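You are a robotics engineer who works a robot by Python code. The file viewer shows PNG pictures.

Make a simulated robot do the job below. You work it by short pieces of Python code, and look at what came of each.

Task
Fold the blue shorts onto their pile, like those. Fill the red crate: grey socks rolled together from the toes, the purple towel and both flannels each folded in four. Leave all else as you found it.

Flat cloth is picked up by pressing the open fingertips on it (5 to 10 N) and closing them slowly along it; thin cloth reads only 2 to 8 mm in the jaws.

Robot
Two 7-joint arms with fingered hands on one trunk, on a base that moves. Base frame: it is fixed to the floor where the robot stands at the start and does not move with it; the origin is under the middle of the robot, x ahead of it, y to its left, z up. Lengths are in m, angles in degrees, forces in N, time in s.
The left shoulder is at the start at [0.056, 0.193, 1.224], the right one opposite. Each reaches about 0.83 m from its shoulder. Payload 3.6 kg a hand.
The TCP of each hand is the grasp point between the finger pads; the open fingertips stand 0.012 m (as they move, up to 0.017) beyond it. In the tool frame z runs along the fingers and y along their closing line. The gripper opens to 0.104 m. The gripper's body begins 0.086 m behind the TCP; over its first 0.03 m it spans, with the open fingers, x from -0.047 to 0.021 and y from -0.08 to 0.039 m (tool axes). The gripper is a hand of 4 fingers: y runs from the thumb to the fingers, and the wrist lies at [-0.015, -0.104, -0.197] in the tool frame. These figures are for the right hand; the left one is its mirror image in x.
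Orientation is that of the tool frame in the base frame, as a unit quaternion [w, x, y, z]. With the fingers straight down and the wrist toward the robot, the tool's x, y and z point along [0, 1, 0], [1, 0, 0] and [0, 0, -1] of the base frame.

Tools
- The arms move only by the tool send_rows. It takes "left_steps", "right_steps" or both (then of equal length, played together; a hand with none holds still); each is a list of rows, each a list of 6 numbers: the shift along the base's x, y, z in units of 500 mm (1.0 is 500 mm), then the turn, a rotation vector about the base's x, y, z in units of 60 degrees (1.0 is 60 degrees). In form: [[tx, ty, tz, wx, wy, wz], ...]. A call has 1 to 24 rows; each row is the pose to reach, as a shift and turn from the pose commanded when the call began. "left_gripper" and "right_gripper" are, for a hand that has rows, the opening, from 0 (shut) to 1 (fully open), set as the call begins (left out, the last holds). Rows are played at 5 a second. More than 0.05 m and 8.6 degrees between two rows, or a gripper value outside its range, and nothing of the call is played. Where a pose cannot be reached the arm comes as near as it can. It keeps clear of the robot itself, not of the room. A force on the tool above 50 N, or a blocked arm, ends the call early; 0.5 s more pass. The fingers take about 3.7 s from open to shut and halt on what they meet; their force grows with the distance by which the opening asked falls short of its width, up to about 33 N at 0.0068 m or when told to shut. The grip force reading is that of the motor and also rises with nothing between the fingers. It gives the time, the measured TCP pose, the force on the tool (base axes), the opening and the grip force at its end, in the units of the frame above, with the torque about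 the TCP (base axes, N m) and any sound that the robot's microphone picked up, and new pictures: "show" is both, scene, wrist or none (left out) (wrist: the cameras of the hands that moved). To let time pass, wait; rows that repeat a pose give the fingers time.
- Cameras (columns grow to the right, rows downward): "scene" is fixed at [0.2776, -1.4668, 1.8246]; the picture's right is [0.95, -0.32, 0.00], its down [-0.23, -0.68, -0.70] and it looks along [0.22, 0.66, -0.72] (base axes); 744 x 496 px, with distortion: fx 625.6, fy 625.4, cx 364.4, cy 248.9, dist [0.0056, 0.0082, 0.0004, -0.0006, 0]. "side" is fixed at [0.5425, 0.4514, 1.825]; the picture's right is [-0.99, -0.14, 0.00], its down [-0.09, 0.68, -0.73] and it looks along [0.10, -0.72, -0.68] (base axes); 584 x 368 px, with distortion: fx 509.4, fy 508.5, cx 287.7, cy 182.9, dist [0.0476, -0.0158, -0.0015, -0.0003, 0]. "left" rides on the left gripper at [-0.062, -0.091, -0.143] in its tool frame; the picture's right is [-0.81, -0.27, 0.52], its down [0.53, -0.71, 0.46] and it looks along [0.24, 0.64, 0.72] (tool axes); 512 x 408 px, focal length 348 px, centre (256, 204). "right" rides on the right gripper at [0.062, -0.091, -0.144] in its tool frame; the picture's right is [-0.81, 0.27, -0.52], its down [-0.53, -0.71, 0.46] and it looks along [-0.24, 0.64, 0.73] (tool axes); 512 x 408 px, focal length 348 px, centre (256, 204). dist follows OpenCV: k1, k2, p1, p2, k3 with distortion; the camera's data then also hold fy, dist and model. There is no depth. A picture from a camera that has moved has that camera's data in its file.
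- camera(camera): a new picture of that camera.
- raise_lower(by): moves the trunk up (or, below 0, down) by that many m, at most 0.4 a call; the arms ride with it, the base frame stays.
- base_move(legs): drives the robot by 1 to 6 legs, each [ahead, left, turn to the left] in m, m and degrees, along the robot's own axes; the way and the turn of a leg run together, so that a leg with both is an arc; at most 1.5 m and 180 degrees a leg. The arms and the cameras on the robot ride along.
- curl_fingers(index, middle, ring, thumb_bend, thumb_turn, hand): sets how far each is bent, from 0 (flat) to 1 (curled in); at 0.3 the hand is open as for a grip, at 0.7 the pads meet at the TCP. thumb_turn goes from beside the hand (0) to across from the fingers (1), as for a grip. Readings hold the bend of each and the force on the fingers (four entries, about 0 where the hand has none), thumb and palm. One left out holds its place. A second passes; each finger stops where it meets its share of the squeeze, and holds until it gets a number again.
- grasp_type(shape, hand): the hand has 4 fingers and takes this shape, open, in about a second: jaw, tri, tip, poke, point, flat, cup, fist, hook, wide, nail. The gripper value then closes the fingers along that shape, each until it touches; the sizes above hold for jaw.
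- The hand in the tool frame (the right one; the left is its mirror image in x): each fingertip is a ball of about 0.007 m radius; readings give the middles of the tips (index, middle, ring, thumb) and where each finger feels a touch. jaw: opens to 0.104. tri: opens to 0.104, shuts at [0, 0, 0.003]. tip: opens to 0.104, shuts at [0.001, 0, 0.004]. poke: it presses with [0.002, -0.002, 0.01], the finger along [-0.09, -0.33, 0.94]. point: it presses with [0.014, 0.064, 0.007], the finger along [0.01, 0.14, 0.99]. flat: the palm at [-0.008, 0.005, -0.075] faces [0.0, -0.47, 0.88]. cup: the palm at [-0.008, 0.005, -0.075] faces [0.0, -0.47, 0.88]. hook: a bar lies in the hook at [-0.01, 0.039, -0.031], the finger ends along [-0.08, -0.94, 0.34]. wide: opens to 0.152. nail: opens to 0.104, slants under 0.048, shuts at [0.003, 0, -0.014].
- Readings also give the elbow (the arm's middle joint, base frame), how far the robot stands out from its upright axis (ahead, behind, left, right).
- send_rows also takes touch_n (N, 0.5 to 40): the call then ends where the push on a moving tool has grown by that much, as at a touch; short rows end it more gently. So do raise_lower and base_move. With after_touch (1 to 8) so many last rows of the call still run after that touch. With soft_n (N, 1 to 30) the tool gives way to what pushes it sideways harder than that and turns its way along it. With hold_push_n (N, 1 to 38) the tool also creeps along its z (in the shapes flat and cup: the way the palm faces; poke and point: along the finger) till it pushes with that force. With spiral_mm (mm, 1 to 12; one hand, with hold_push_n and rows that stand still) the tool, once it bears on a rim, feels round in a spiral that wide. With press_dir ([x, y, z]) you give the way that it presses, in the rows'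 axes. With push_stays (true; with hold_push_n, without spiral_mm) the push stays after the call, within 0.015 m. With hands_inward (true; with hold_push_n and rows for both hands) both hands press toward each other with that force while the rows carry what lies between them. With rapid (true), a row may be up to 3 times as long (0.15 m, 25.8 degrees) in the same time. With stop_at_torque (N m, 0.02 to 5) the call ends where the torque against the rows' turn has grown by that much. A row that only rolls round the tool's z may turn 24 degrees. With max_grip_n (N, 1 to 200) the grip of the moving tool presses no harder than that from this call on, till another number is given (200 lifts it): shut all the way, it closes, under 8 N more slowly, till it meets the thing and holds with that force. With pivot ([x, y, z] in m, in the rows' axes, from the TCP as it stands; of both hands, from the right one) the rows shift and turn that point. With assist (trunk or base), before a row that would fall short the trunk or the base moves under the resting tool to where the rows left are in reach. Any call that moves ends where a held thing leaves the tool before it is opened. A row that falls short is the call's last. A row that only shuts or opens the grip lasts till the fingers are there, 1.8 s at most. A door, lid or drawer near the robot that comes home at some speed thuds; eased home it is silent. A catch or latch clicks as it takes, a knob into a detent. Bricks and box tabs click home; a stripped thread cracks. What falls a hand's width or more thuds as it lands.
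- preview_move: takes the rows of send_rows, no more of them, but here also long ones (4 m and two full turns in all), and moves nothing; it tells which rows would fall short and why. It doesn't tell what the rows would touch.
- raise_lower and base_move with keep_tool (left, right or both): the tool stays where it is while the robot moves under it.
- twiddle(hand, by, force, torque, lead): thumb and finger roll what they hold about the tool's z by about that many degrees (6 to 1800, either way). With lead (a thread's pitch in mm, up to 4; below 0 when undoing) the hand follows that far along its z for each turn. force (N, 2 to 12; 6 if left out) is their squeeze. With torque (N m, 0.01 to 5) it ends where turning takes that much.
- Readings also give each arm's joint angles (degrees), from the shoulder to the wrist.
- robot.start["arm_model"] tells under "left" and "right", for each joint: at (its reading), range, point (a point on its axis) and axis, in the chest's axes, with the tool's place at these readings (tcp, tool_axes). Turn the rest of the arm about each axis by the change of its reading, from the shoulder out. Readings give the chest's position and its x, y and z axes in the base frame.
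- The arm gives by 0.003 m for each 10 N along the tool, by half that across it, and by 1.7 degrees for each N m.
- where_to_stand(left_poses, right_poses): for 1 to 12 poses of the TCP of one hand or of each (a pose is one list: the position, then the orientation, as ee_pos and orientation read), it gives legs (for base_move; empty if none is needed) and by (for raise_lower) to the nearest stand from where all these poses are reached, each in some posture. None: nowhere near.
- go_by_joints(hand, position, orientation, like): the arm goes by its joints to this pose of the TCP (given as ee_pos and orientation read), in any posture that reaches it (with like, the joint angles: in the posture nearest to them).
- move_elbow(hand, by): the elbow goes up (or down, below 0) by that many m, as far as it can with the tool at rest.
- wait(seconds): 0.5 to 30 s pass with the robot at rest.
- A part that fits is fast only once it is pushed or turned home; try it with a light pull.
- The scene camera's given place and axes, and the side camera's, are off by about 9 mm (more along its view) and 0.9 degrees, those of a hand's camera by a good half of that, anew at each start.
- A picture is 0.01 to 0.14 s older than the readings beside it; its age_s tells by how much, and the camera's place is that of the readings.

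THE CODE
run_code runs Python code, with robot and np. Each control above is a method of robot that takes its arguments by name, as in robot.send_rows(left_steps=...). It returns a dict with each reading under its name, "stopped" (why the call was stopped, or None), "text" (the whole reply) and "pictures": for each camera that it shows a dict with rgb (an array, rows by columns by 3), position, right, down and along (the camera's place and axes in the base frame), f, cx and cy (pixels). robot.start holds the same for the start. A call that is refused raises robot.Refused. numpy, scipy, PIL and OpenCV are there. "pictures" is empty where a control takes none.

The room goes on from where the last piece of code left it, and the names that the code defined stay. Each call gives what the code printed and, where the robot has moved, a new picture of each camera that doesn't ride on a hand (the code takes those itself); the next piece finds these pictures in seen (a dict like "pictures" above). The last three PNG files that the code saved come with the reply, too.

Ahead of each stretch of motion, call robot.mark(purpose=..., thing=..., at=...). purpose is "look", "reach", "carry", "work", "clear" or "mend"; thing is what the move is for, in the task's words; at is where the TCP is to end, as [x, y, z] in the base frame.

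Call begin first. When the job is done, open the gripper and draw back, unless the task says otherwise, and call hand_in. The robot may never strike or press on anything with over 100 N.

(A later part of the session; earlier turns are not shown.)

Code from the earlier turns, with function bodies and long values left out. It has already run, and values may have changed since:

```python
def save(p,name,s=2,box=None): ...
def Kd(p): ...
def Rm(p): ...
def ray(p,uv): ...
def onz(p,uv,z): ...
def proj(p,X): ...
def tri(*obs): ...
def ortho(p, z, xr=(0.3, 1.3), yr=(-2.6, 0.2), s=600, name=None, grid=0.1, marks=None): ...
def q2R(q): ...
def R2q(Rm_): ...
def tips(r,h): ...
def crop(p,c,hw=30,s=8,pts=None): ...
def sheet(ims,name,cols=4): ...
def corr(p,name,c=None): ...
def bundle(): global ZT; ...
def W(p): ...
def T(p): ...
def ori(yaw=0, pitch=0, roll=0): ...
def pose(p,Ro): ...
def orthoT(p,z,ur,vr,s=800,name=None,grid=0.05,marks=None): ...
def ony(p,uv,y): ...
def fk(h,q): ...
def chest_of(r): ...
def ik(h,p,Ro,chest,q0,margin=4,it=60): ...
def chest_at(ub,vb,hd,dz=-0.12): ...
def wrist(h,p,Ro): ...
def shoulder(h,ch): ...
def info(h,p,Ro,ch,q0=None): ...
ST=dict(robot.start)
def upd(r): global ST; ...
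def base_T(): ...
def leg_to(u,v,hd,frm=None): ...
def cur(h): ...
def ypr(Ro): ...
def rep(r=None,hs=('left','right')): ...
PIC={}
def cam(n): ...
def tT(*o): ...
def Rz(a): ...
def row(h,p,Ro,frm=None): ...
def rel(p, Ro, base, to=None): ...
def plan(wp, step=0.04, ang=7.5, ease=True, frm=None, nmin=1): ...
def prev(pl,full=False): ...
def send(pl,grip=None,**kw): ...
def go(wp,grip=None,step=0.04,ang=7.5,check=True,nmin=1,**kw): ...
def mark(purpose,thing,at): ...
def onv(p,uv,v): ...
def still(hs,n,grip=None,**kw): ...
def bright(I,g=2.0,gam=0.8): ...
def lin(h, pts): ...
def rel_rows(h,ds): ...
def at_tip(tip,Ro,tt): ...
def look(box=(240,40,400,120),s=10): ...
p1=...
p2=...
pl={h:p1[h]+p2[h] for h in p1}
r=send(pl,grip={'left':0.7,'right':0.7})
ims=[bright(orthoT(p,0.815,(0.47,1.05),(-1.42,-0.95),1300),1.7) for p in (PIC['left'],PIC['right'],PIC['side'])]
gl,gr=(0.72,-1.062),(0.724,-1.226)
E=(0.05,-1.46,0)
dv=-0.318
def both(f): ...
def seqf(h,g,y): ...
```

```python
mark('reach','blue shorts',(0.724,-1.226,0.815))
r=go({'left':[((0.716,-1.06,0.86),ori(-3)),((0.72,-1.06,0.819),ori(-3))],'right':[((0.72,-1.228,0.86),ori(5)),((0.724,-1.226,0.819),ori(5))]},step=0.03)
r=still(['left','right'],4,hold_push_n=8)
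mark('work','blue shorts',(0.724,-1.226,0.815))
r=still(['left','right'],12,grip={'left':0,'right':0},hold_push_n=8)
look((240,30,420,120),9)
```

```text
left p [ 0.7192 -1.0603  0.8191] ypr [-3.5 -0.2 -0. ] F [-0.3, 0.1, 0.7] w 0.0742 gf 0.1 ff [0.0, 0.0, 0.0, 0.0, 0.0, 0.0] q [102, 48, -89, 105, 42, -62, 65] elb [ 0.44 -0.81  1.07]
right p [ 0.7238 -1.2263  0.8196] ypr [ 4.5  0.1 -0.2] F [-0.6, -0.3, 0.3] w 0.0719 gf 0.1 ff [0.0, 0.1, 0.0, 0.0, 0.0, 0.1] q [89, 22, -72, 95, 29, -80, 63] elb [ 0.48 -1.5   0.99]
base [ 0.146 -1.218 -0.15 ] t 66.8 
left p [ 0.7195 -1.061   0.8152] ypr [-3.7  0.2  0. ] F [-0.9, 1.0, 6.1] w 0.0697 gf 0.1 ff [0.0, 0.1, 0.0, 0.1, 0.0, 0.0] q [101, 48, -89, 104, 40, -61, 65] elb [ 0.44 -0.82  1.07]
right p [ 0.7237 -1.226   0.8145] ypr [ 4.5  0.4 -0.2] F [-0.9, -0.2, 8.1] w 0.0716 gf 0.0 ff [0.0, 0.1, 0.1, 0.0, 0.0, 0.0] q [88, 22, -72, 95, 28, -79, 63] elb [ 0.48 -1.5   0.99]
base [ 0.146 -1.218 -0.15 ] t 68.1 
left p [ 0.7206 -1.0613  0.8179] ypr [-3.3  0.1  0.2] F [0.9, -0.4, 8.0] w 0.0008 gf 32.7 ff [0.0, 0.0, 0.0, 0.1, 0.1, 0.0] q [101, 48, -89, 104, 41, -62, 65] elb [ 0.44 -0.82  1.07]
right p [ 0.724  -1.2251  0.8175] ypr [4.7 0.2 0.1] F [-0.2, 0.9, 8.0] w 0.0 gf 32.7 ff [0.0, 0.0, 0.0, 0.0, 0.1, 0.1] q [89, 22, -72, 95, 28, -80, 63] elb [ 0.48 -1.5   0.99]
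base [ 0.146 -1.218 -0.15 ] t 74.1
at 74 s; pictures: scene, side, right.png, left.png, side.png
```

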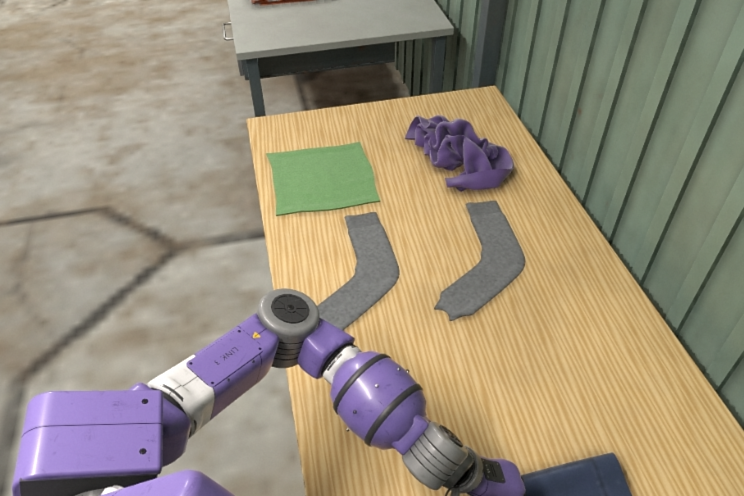

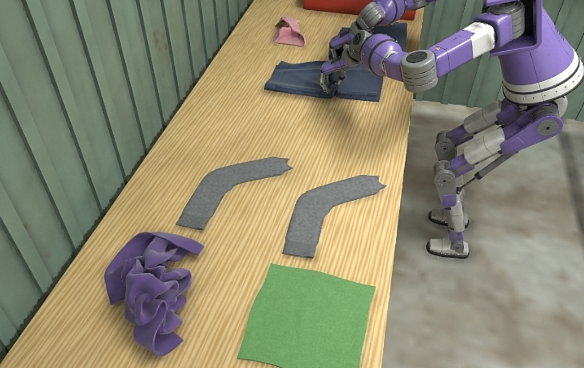

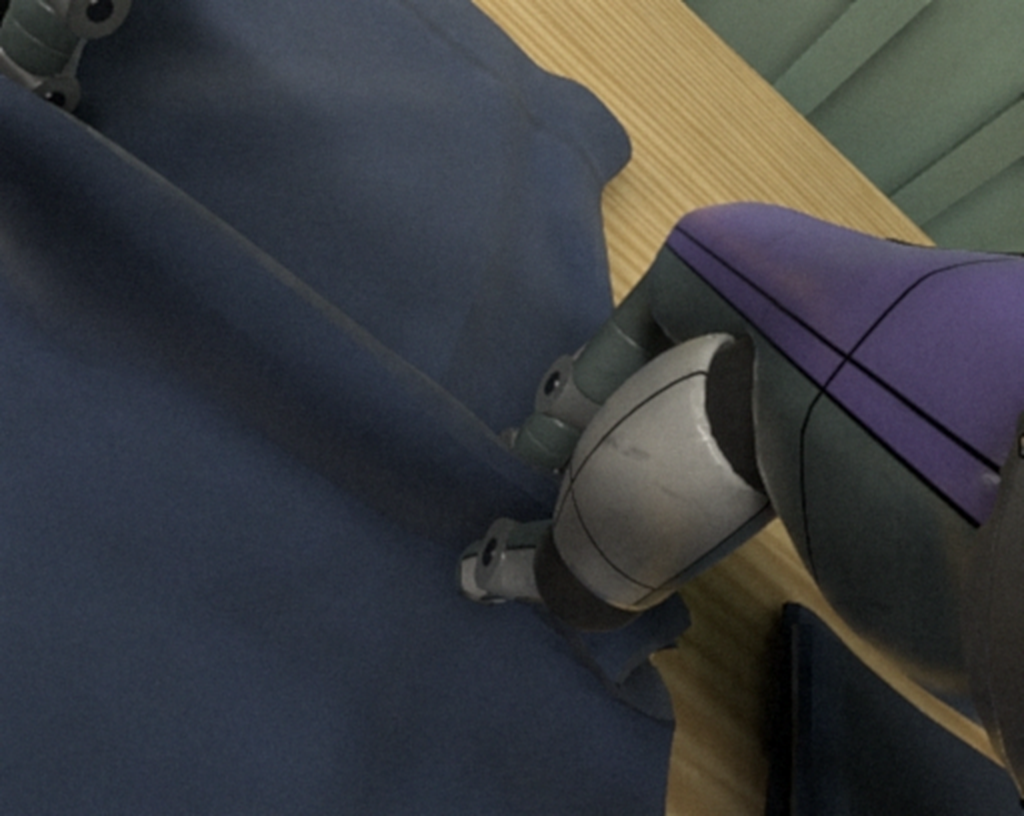

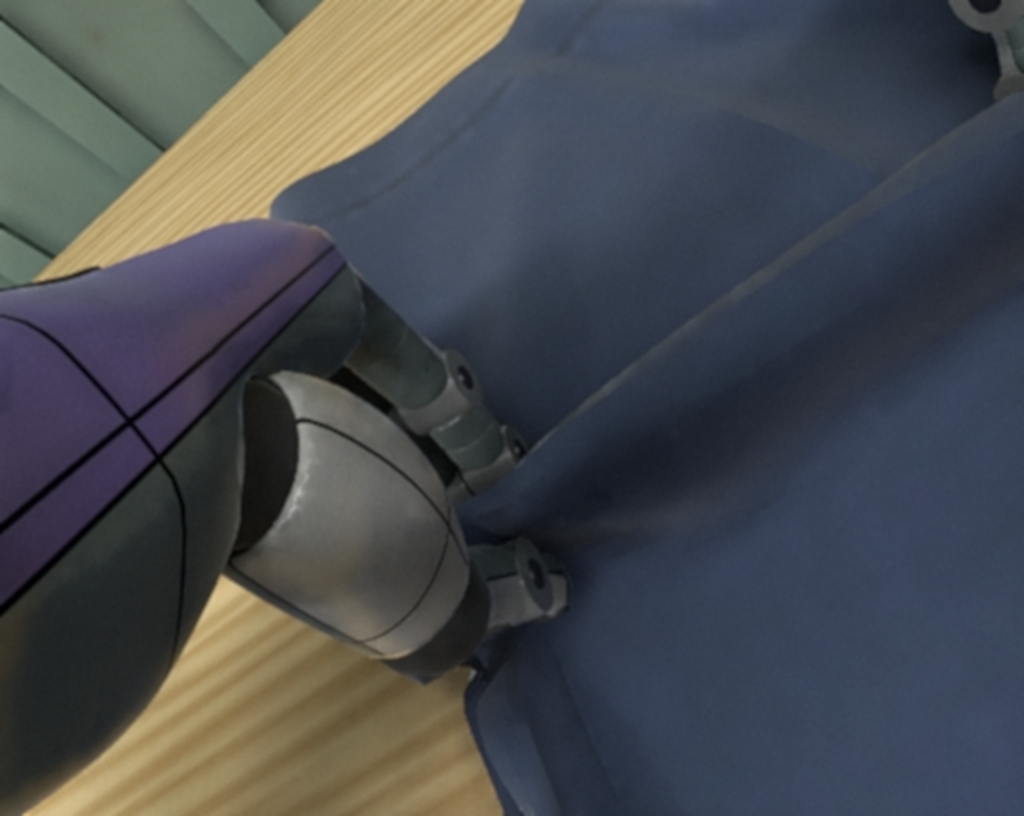

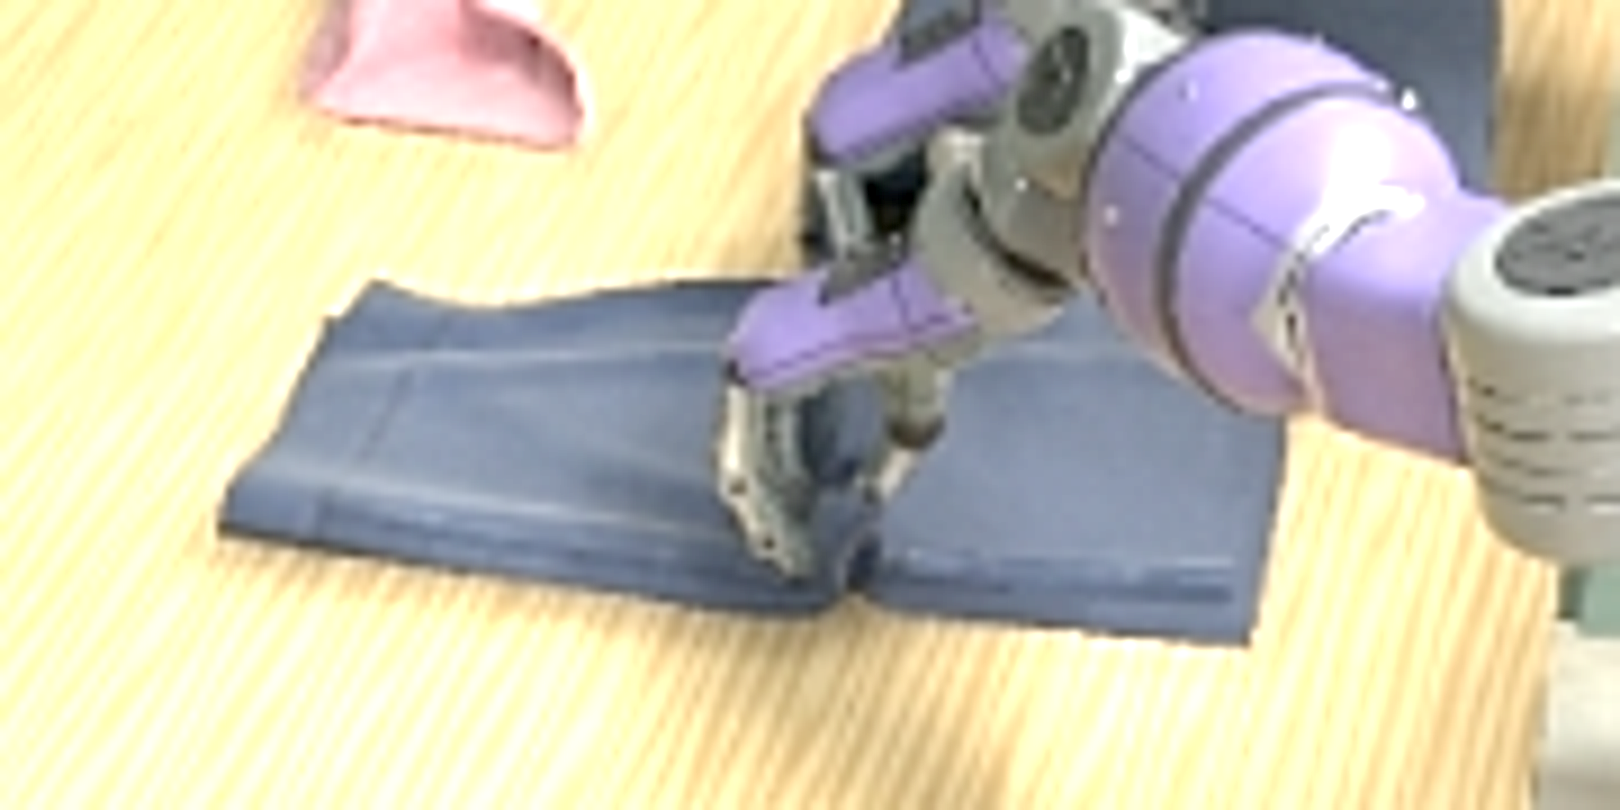

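```python
mark('carry','blue shorts',(0.76,-1.225,1.10))
r=go({'left':[((0.722,-1.06,0.92),ori(-3)),((0.76,-1.059,1.10),ori(-4,15))],'right':[((0.724,-1.225,0.92),ori(5)),((0.76,-1.226,1.10),ori(4,15))]},step=0.025)
look((240,0,440,130),8)
```

```text
left p [ 0.7582 -1.0584  1.0954] ypr [-4.1 14.5  0. ] F [0.1, -2.0, -0.8] w 0.0 gf 32.8 ff [0.0, 0.1, 0.0, 0.1, 0.0, 0.1] q [125, 49, -74, 107, 57, -77, 54] elb [ 0.45 -0.81  1.17]
right p [ 0.7594 -1.2261  1.0954] ypr [ 4.1 14.5 -0.3] F [0.1, 2.4, -1.4] w 0.0 gf 32.8 ff [0.1, 0.0, 0.0, 0.0, 0.1, 0.1] q [113, 18, -58, 98, 38, -97, 56] elb [ 0.53 -1.49  1.12]
base [ 0.146 -1.218 -0.15 ] t 77.2
at 78 s; pictures: scene, side, right.png, left.png, side.png
```

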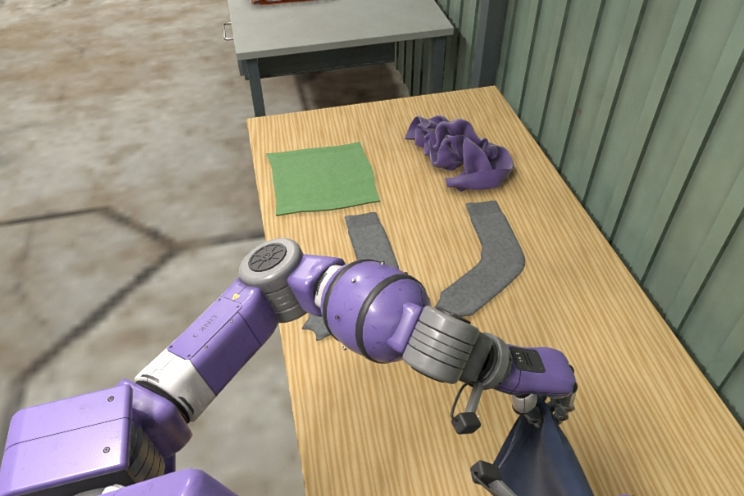

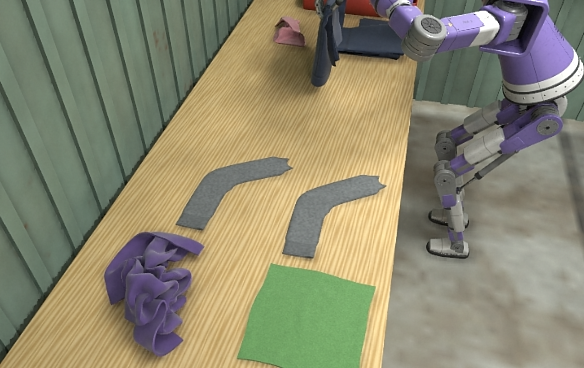

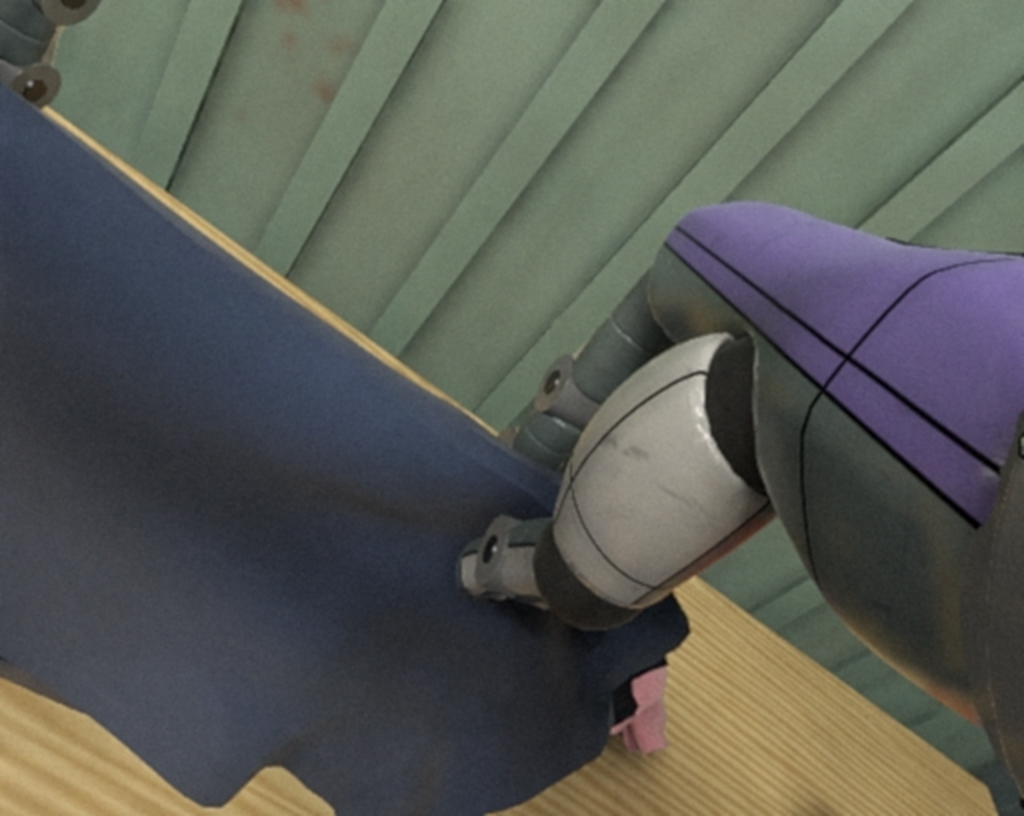

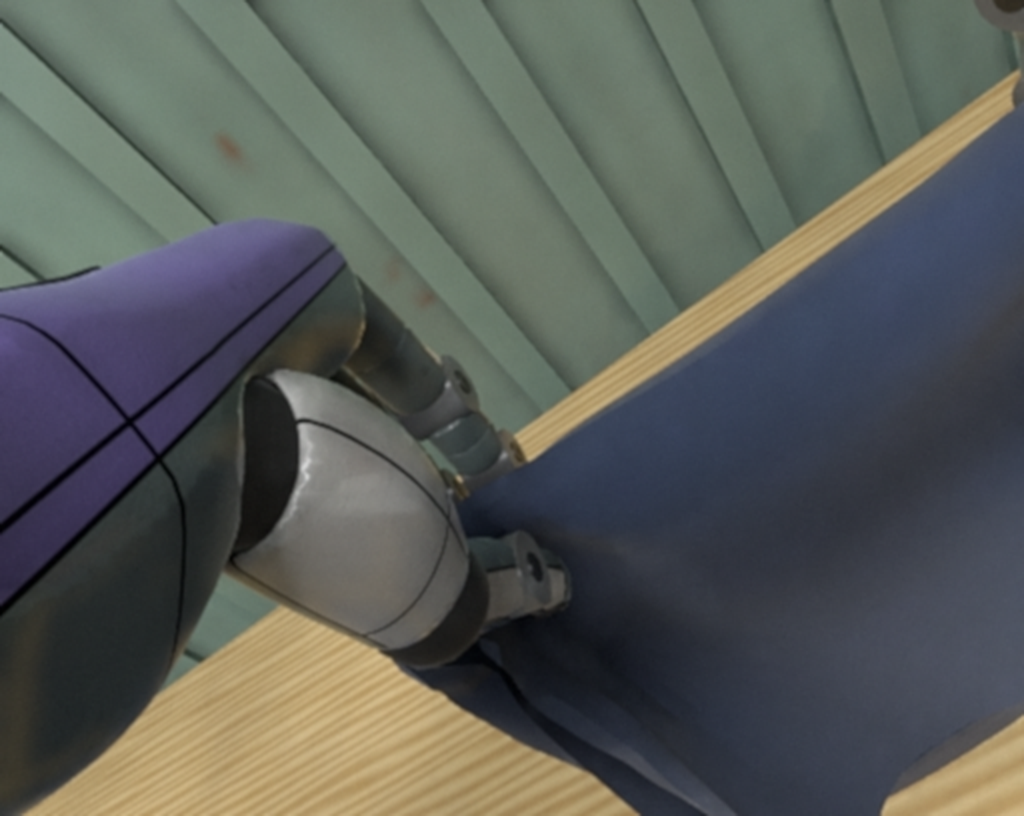

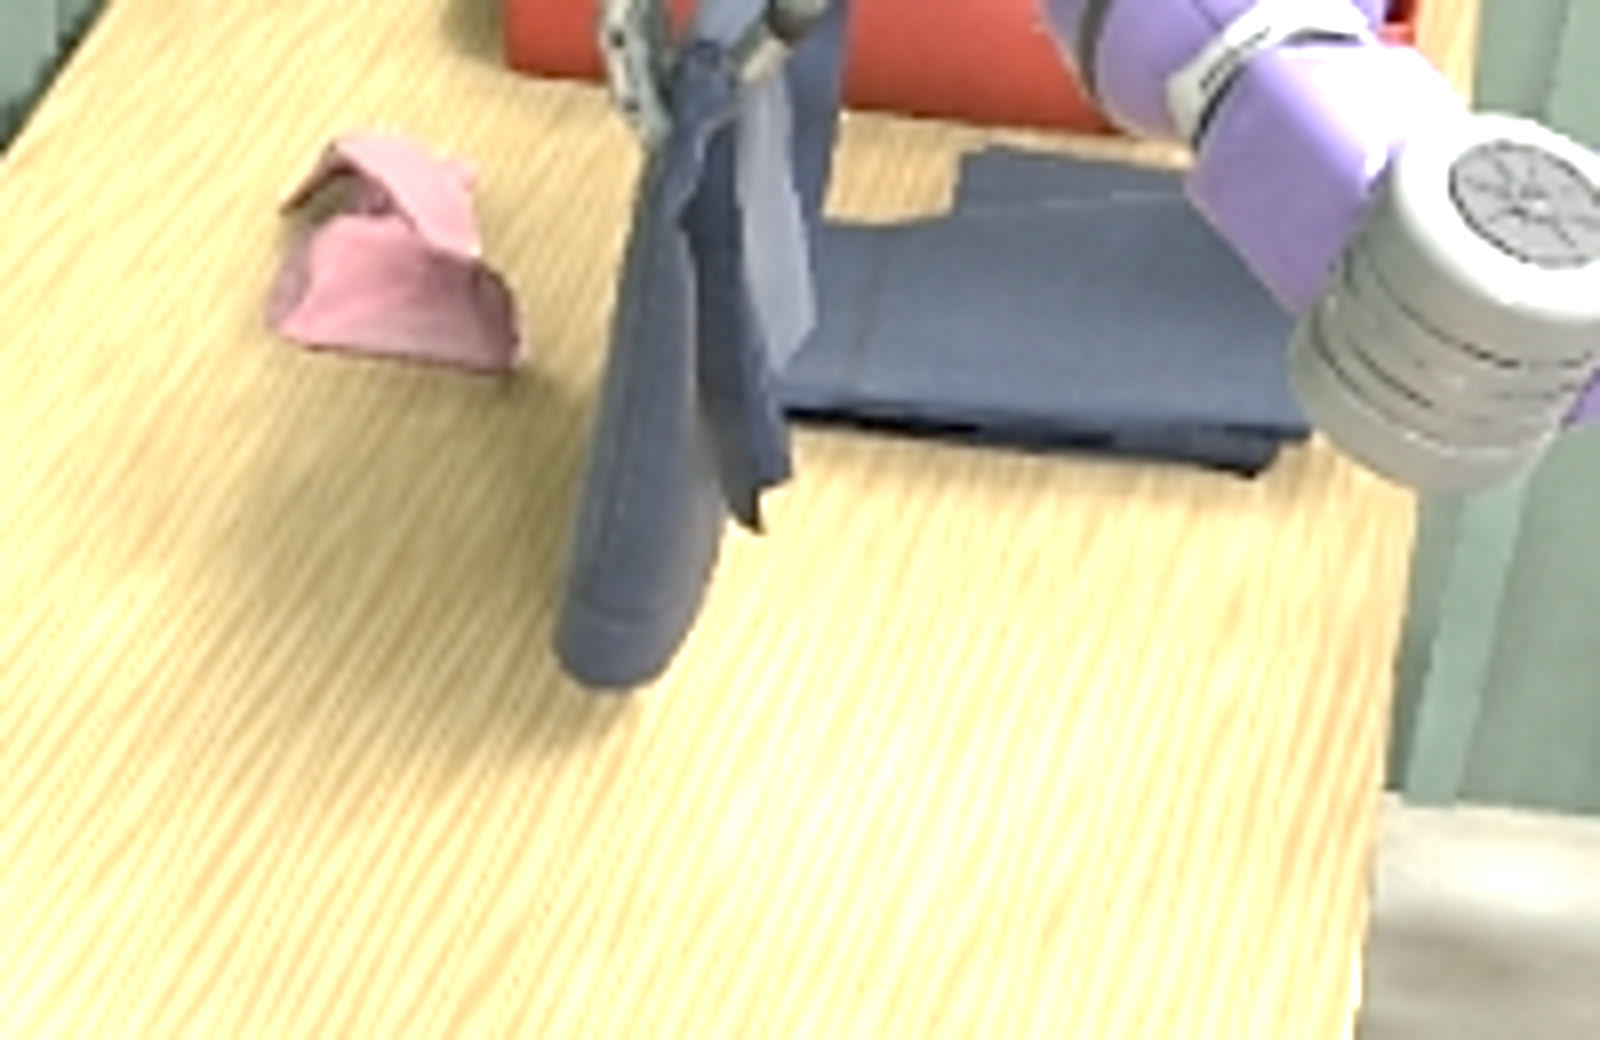

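```python
print(onv(PIC['side'],(316,86),-1.01),onv(PIC['side'],(335,66),-1.03))
def lay(h):
    v={'left':-1.381,'right':-1.545}[h]; y={'left':-3,'right':4}[h]
    return [((u,v,z),ori(y,pt)) for u,z,pt in ((0.80,1.10,17),(0.775,1.07,19),(0.70,1.005,27),(0.61,0.92,40),(0.528,0.853,52),(0.47,0.865,52))]
for ub in (0.146,0.12,0.09):
    E=(ub,-1.49,0)
    print(ub,prev({h:[rel(p,R_,E) for p,R_ in lay(h)] for h in ('left','right')},True))
```

```text
[ 0.7616 -1.01    0.8525] [ 0.7028 -1.03    0.927 ]
0.146 left hand would fall short: row 4, 5, 6 (row 4: joint 4 at its end (1 is at the shoulder); short by 0.032 m and 3.0 degrees; another posture of the arm reaches the last pose; with assist the robot looks for a place from which the rows are in reach)
0.12 every row is in reach
0.09 every row is in reach
at 81 s; pictures: scene, side
```

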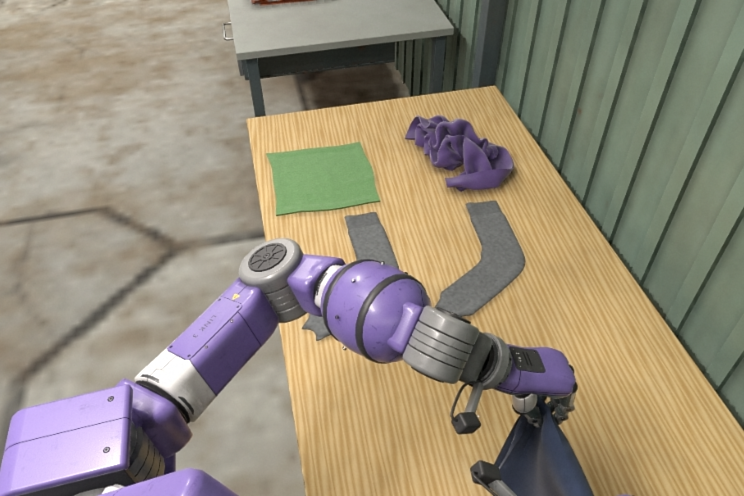

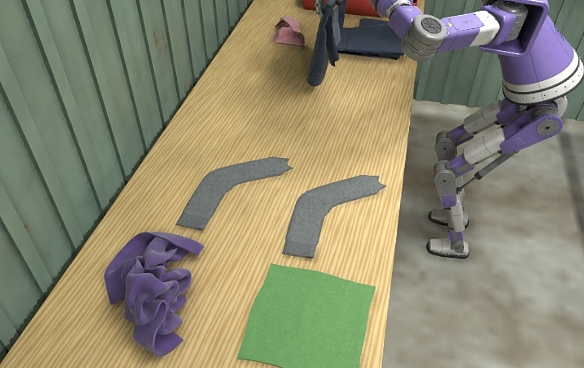

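```python
mark('carry','blue shorts',(0.525,-1.545,0.853))
r=upd(robot.base_move(legs=[leg_to(0.10,-1.49,0)])); rep(r)
def lay(h,pts):
    v={'left':-1.381,'right':-1.545}[h]; y={'left':-3,'right':4}[h]
    return [((u,v,z),ori(y,pt)) for u,z,pt in pts]
pts=((0.80,1.095,15),(0.822,1.062,16),(0.765,1.012,20),(0.68,0.988,28))
r=go({h:lay(h,pts) for h in ('left','right')},step=0.02)
look((240,0,440,130),8)
```

```text
left p [ 0.7123 -1.3257  1.0945] ypr [-4.2 14.4 -0.1] F [-0.7, -2.5, -0.8] w 0.0 gf 33.0 ff [0.1, 0.0, 0.0, 0.0, 0.1, 0.1] q [125, 49, -74, 107, 57, -76, 54] elb [ 0.4  -1.08  1.17]
right p [ 0.7133 -1.4941  1.0949] ypr [ 4.1 14.6 -0.4] F [0.5, 3.5, -1.6] w 0.0 gf 32.5 ff [0.0, 0.1, 0.0, 0.0, 0.0, 0.0] q [113, 19, -58, 99, 38, -97, 56] elb [ 0.48 -1.76  1.12]
base [ 0.103 -1.491 -0.05 ] t 84.1 
left p [ 0.6801 -1.3819  0.9875] ypr [-3.2 28.3 -0.2] F [0.5, 0.0, -0.9] w 0.0 gf 32.5 ff [0.0, 0.1, 0.0, 0.0, 0.1, 0.1] q [108, 48, -82, 126, 19, -77, 80] elb [ 0.4  -1.08  1.1 ]
right p [ 0.6802 -1.5458  0.9875] ypr [ 4.  28.   0.2] F [-0.2, 0.3, -0.8] w 0.0 gf 32.7 ff [0.0, 0.1, 0.0, 0.0, 0.0, 0.0] q [92, 35, -64, 123, 13, -86, 67] elb [ 0.42 -1.84  1.02]
base [ 0.103 -1.492 -0.05 ] t 88.3
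at 89 s; pictures: scene, side, right.png, left.png, side.png
```

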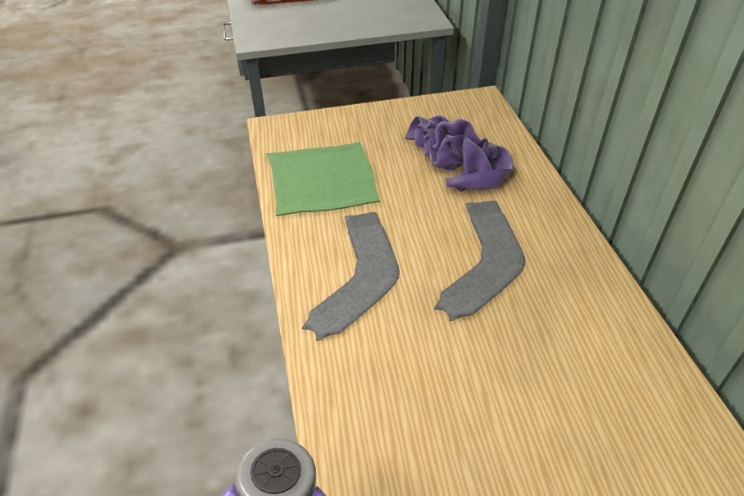

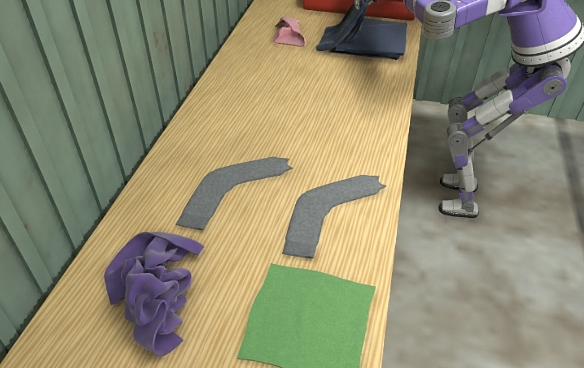

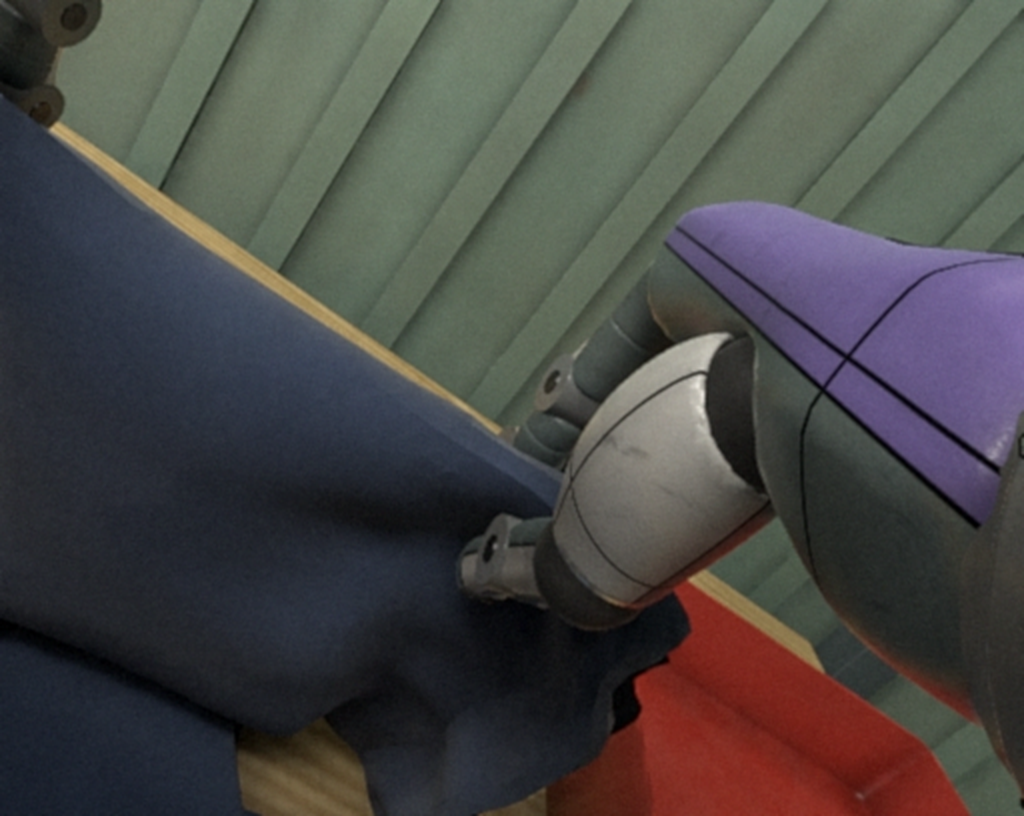

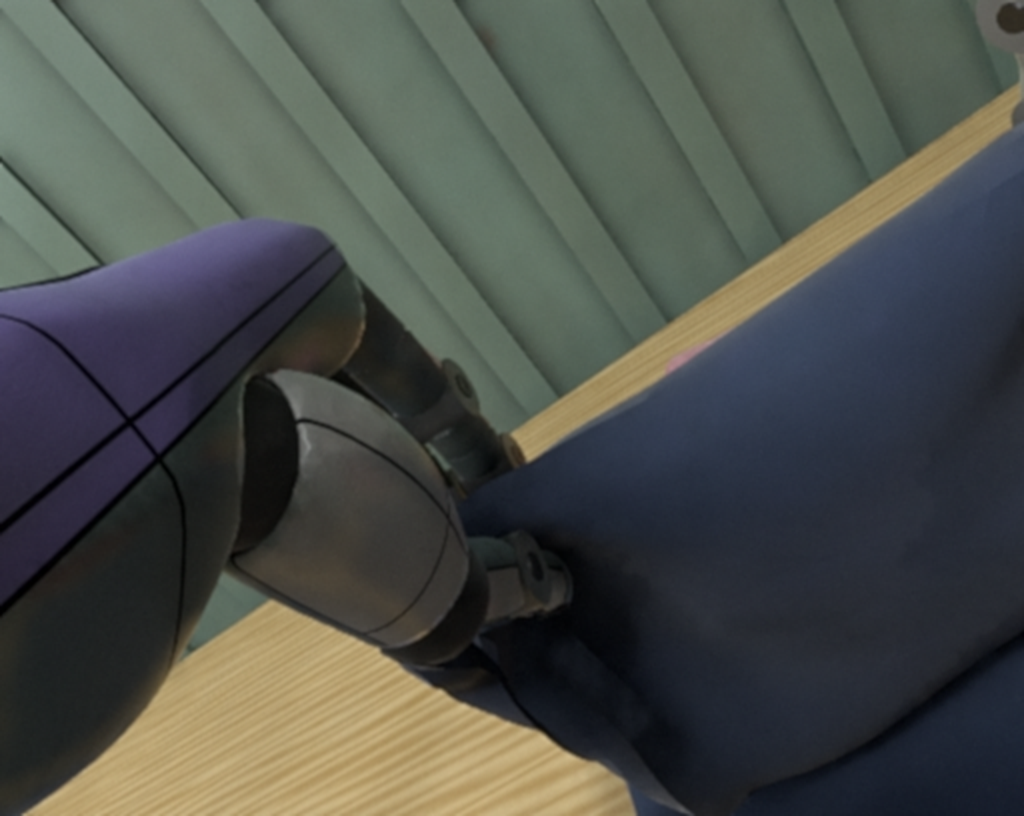

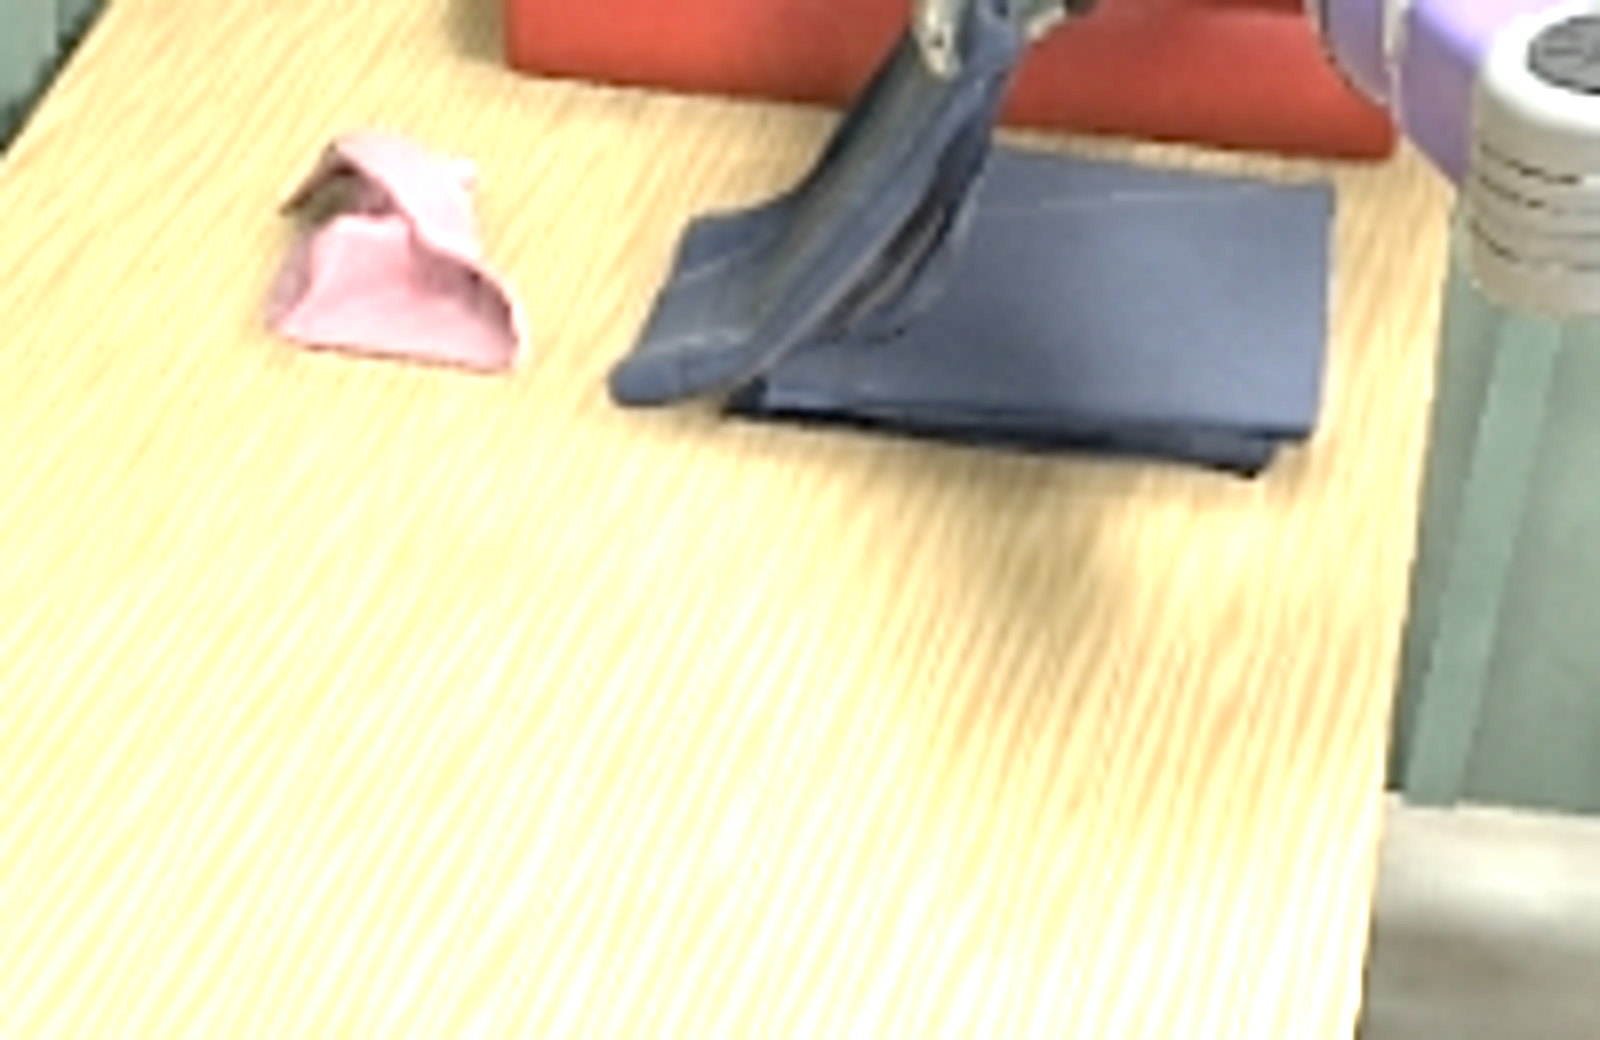

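```python
pts=((0.60,0.928,40),(0.53,0.853,52))
r=go({h:lay(h,pts) for h in ('left','right')},step=0.02)
look((260,0,440,90),9)
```

```text
left p [ 0.5301 -1.3813  0.8541] ypr [-2.9 51.8 -0. ] F [0.4, -0.1, 1.9] w 0.0 gf 33.3 ff [0.0, 0.0, 0.0, 0.0, 0.1, 0.0] q [75, 49, -108, 134, -57, -94, 102] elb [ 0.33 -1.08  0.98]
right p [ 0.5298 -1.545   0.8549] ypr [ 3.7 52.2 -0.2] F [2.0, 0.4, 2.4] w 0.0 gf 32.8 ff [0.0, 0.1, 0.0, 0.1, 0.1, 0.0] q [61, 41, -92, 131, -60, -88, 90] elb [ 0.31 -1.86  0.92]
base [ 0.103 -1.492 -0.05 ] t 91.8
at 93 s; pictures: scene, side, right.png, left.png, side.png
```

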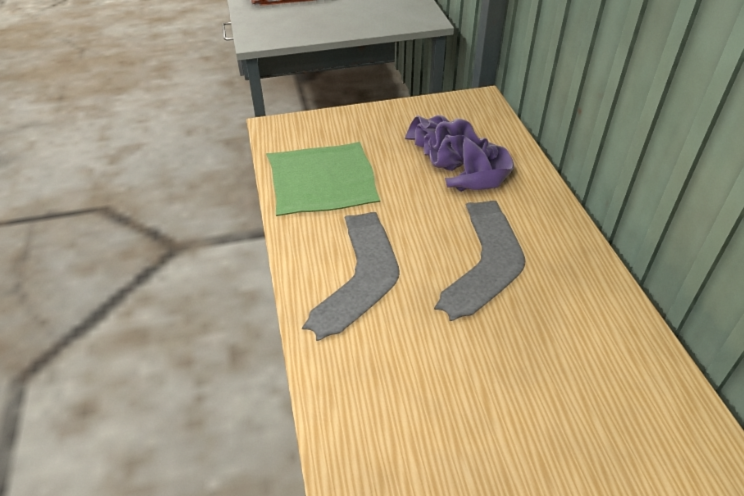

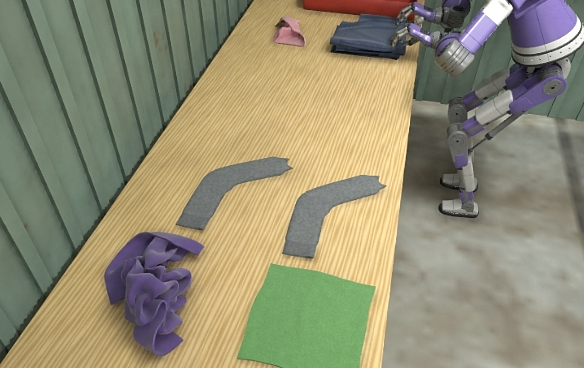

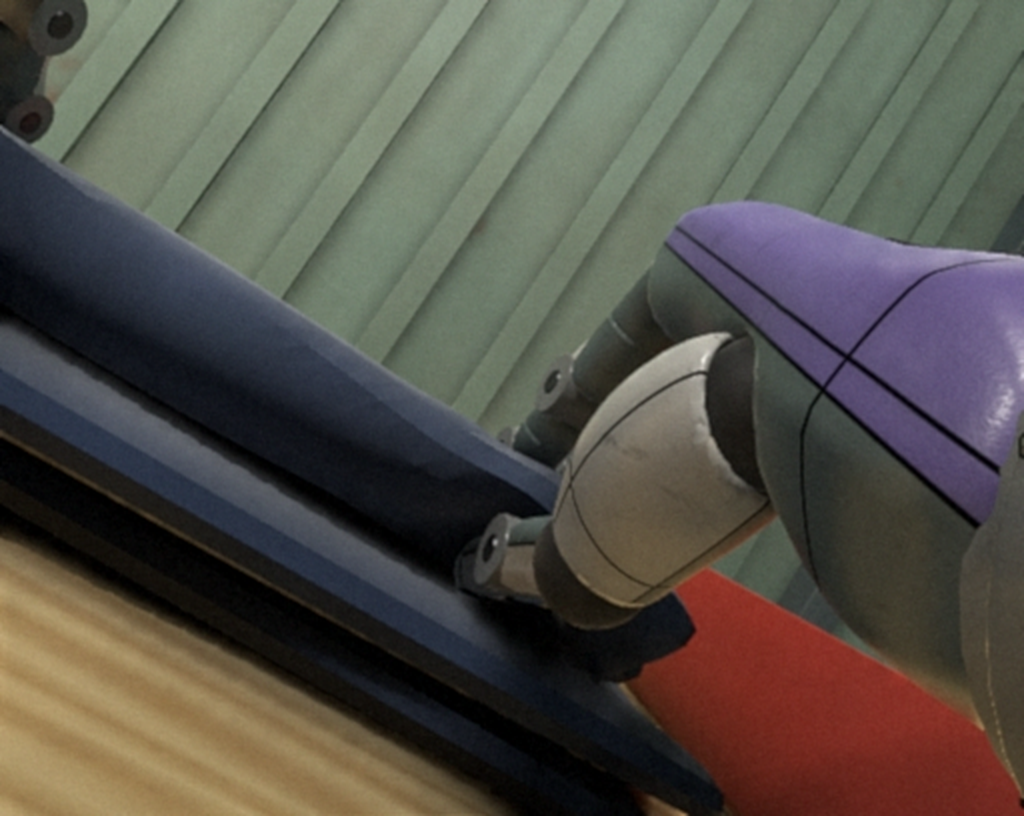

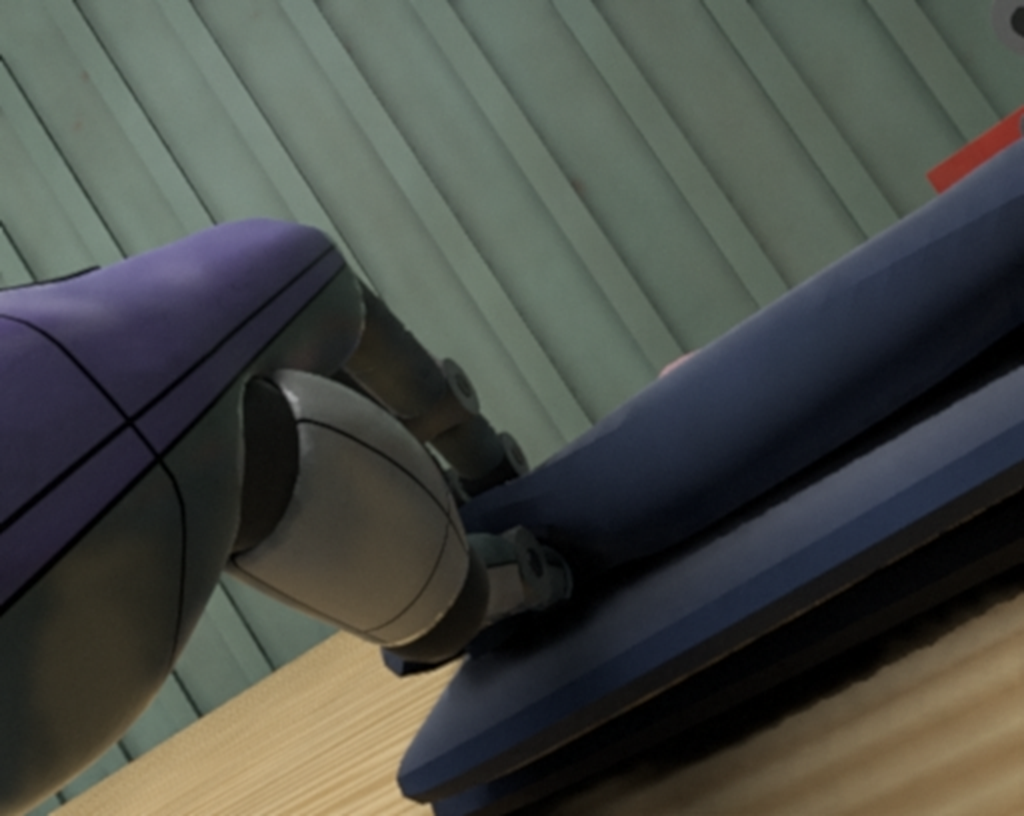

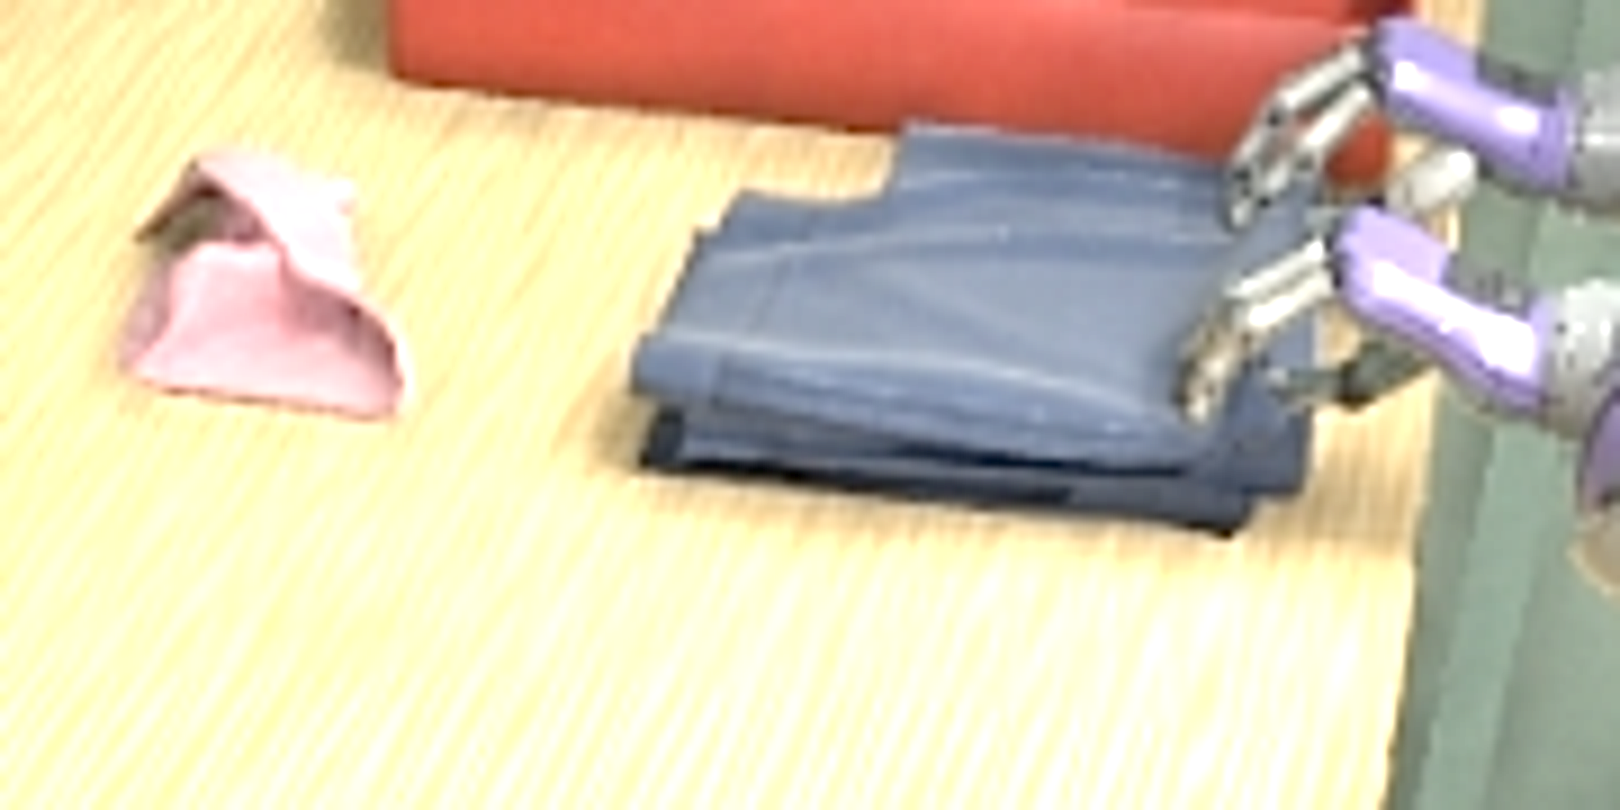

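```python
mark('clear','blue shorts',(0.46,-1.545,0.89))
ds=[(-0.002,0,0.003),(-0.003,0,0.007),(-0.002,0,0.011),(-0.001,0,0.014),(-0.001,0,0.016),(-0.001,0,0.017),(-0.008,0,0.017),(-0.02,0,0.017),(-0.035,0,0.017),(-0.05,0,0.019),(-0.062,0,0.025),(-0.068,0,0.035)]
pl={h:rel_rows(h,ds) for h in ('left','right')}; print(prev(pl))
r=send(pl,grip={'left':0.36,'right':0.36}); rep(r)
look((260,0,440,90),9)
```

```text
left hand would fall short: row 12 (row 12: joint 4 at its end (1 is at the shoulder); short by 0.012 m and 0.0 degrees; the last pose is in reach with the trunk moved by 0.05 m; with assist the robot looks for a place from which the rows are in reach)
left p [ 0.4681 -1.3814  0.878 ] ypr [-2.7 51.8 -0. ] F [-0.4, 0.2, 0.0] w 0.038 gf 0.0 ff [0.0, 0.0, 0.1, 0.0, 0.0, 0.0] q [67, 50, -110, 144, -68, -100, 93] elb [ 0.3  -1.07  0.96]
right p [ 0.4615 -1.5459  0.8888] ypr [ 3.8 51.9 -0.3] F [-0.3, 0.0, 0.1] w 0.039 gf 0.1 ff [0.0, 0.1, 0.0, 0.0, 0.1, 0.0] q [55, 40, -98, 143, -70, -96, 80] elb [ 0.28 -1.86  0.91]
base [ 0.103 -1.492 -0.05 ] t 96.0
at 96 s; pictures: scene, side, right.png, left.png, side.png
```

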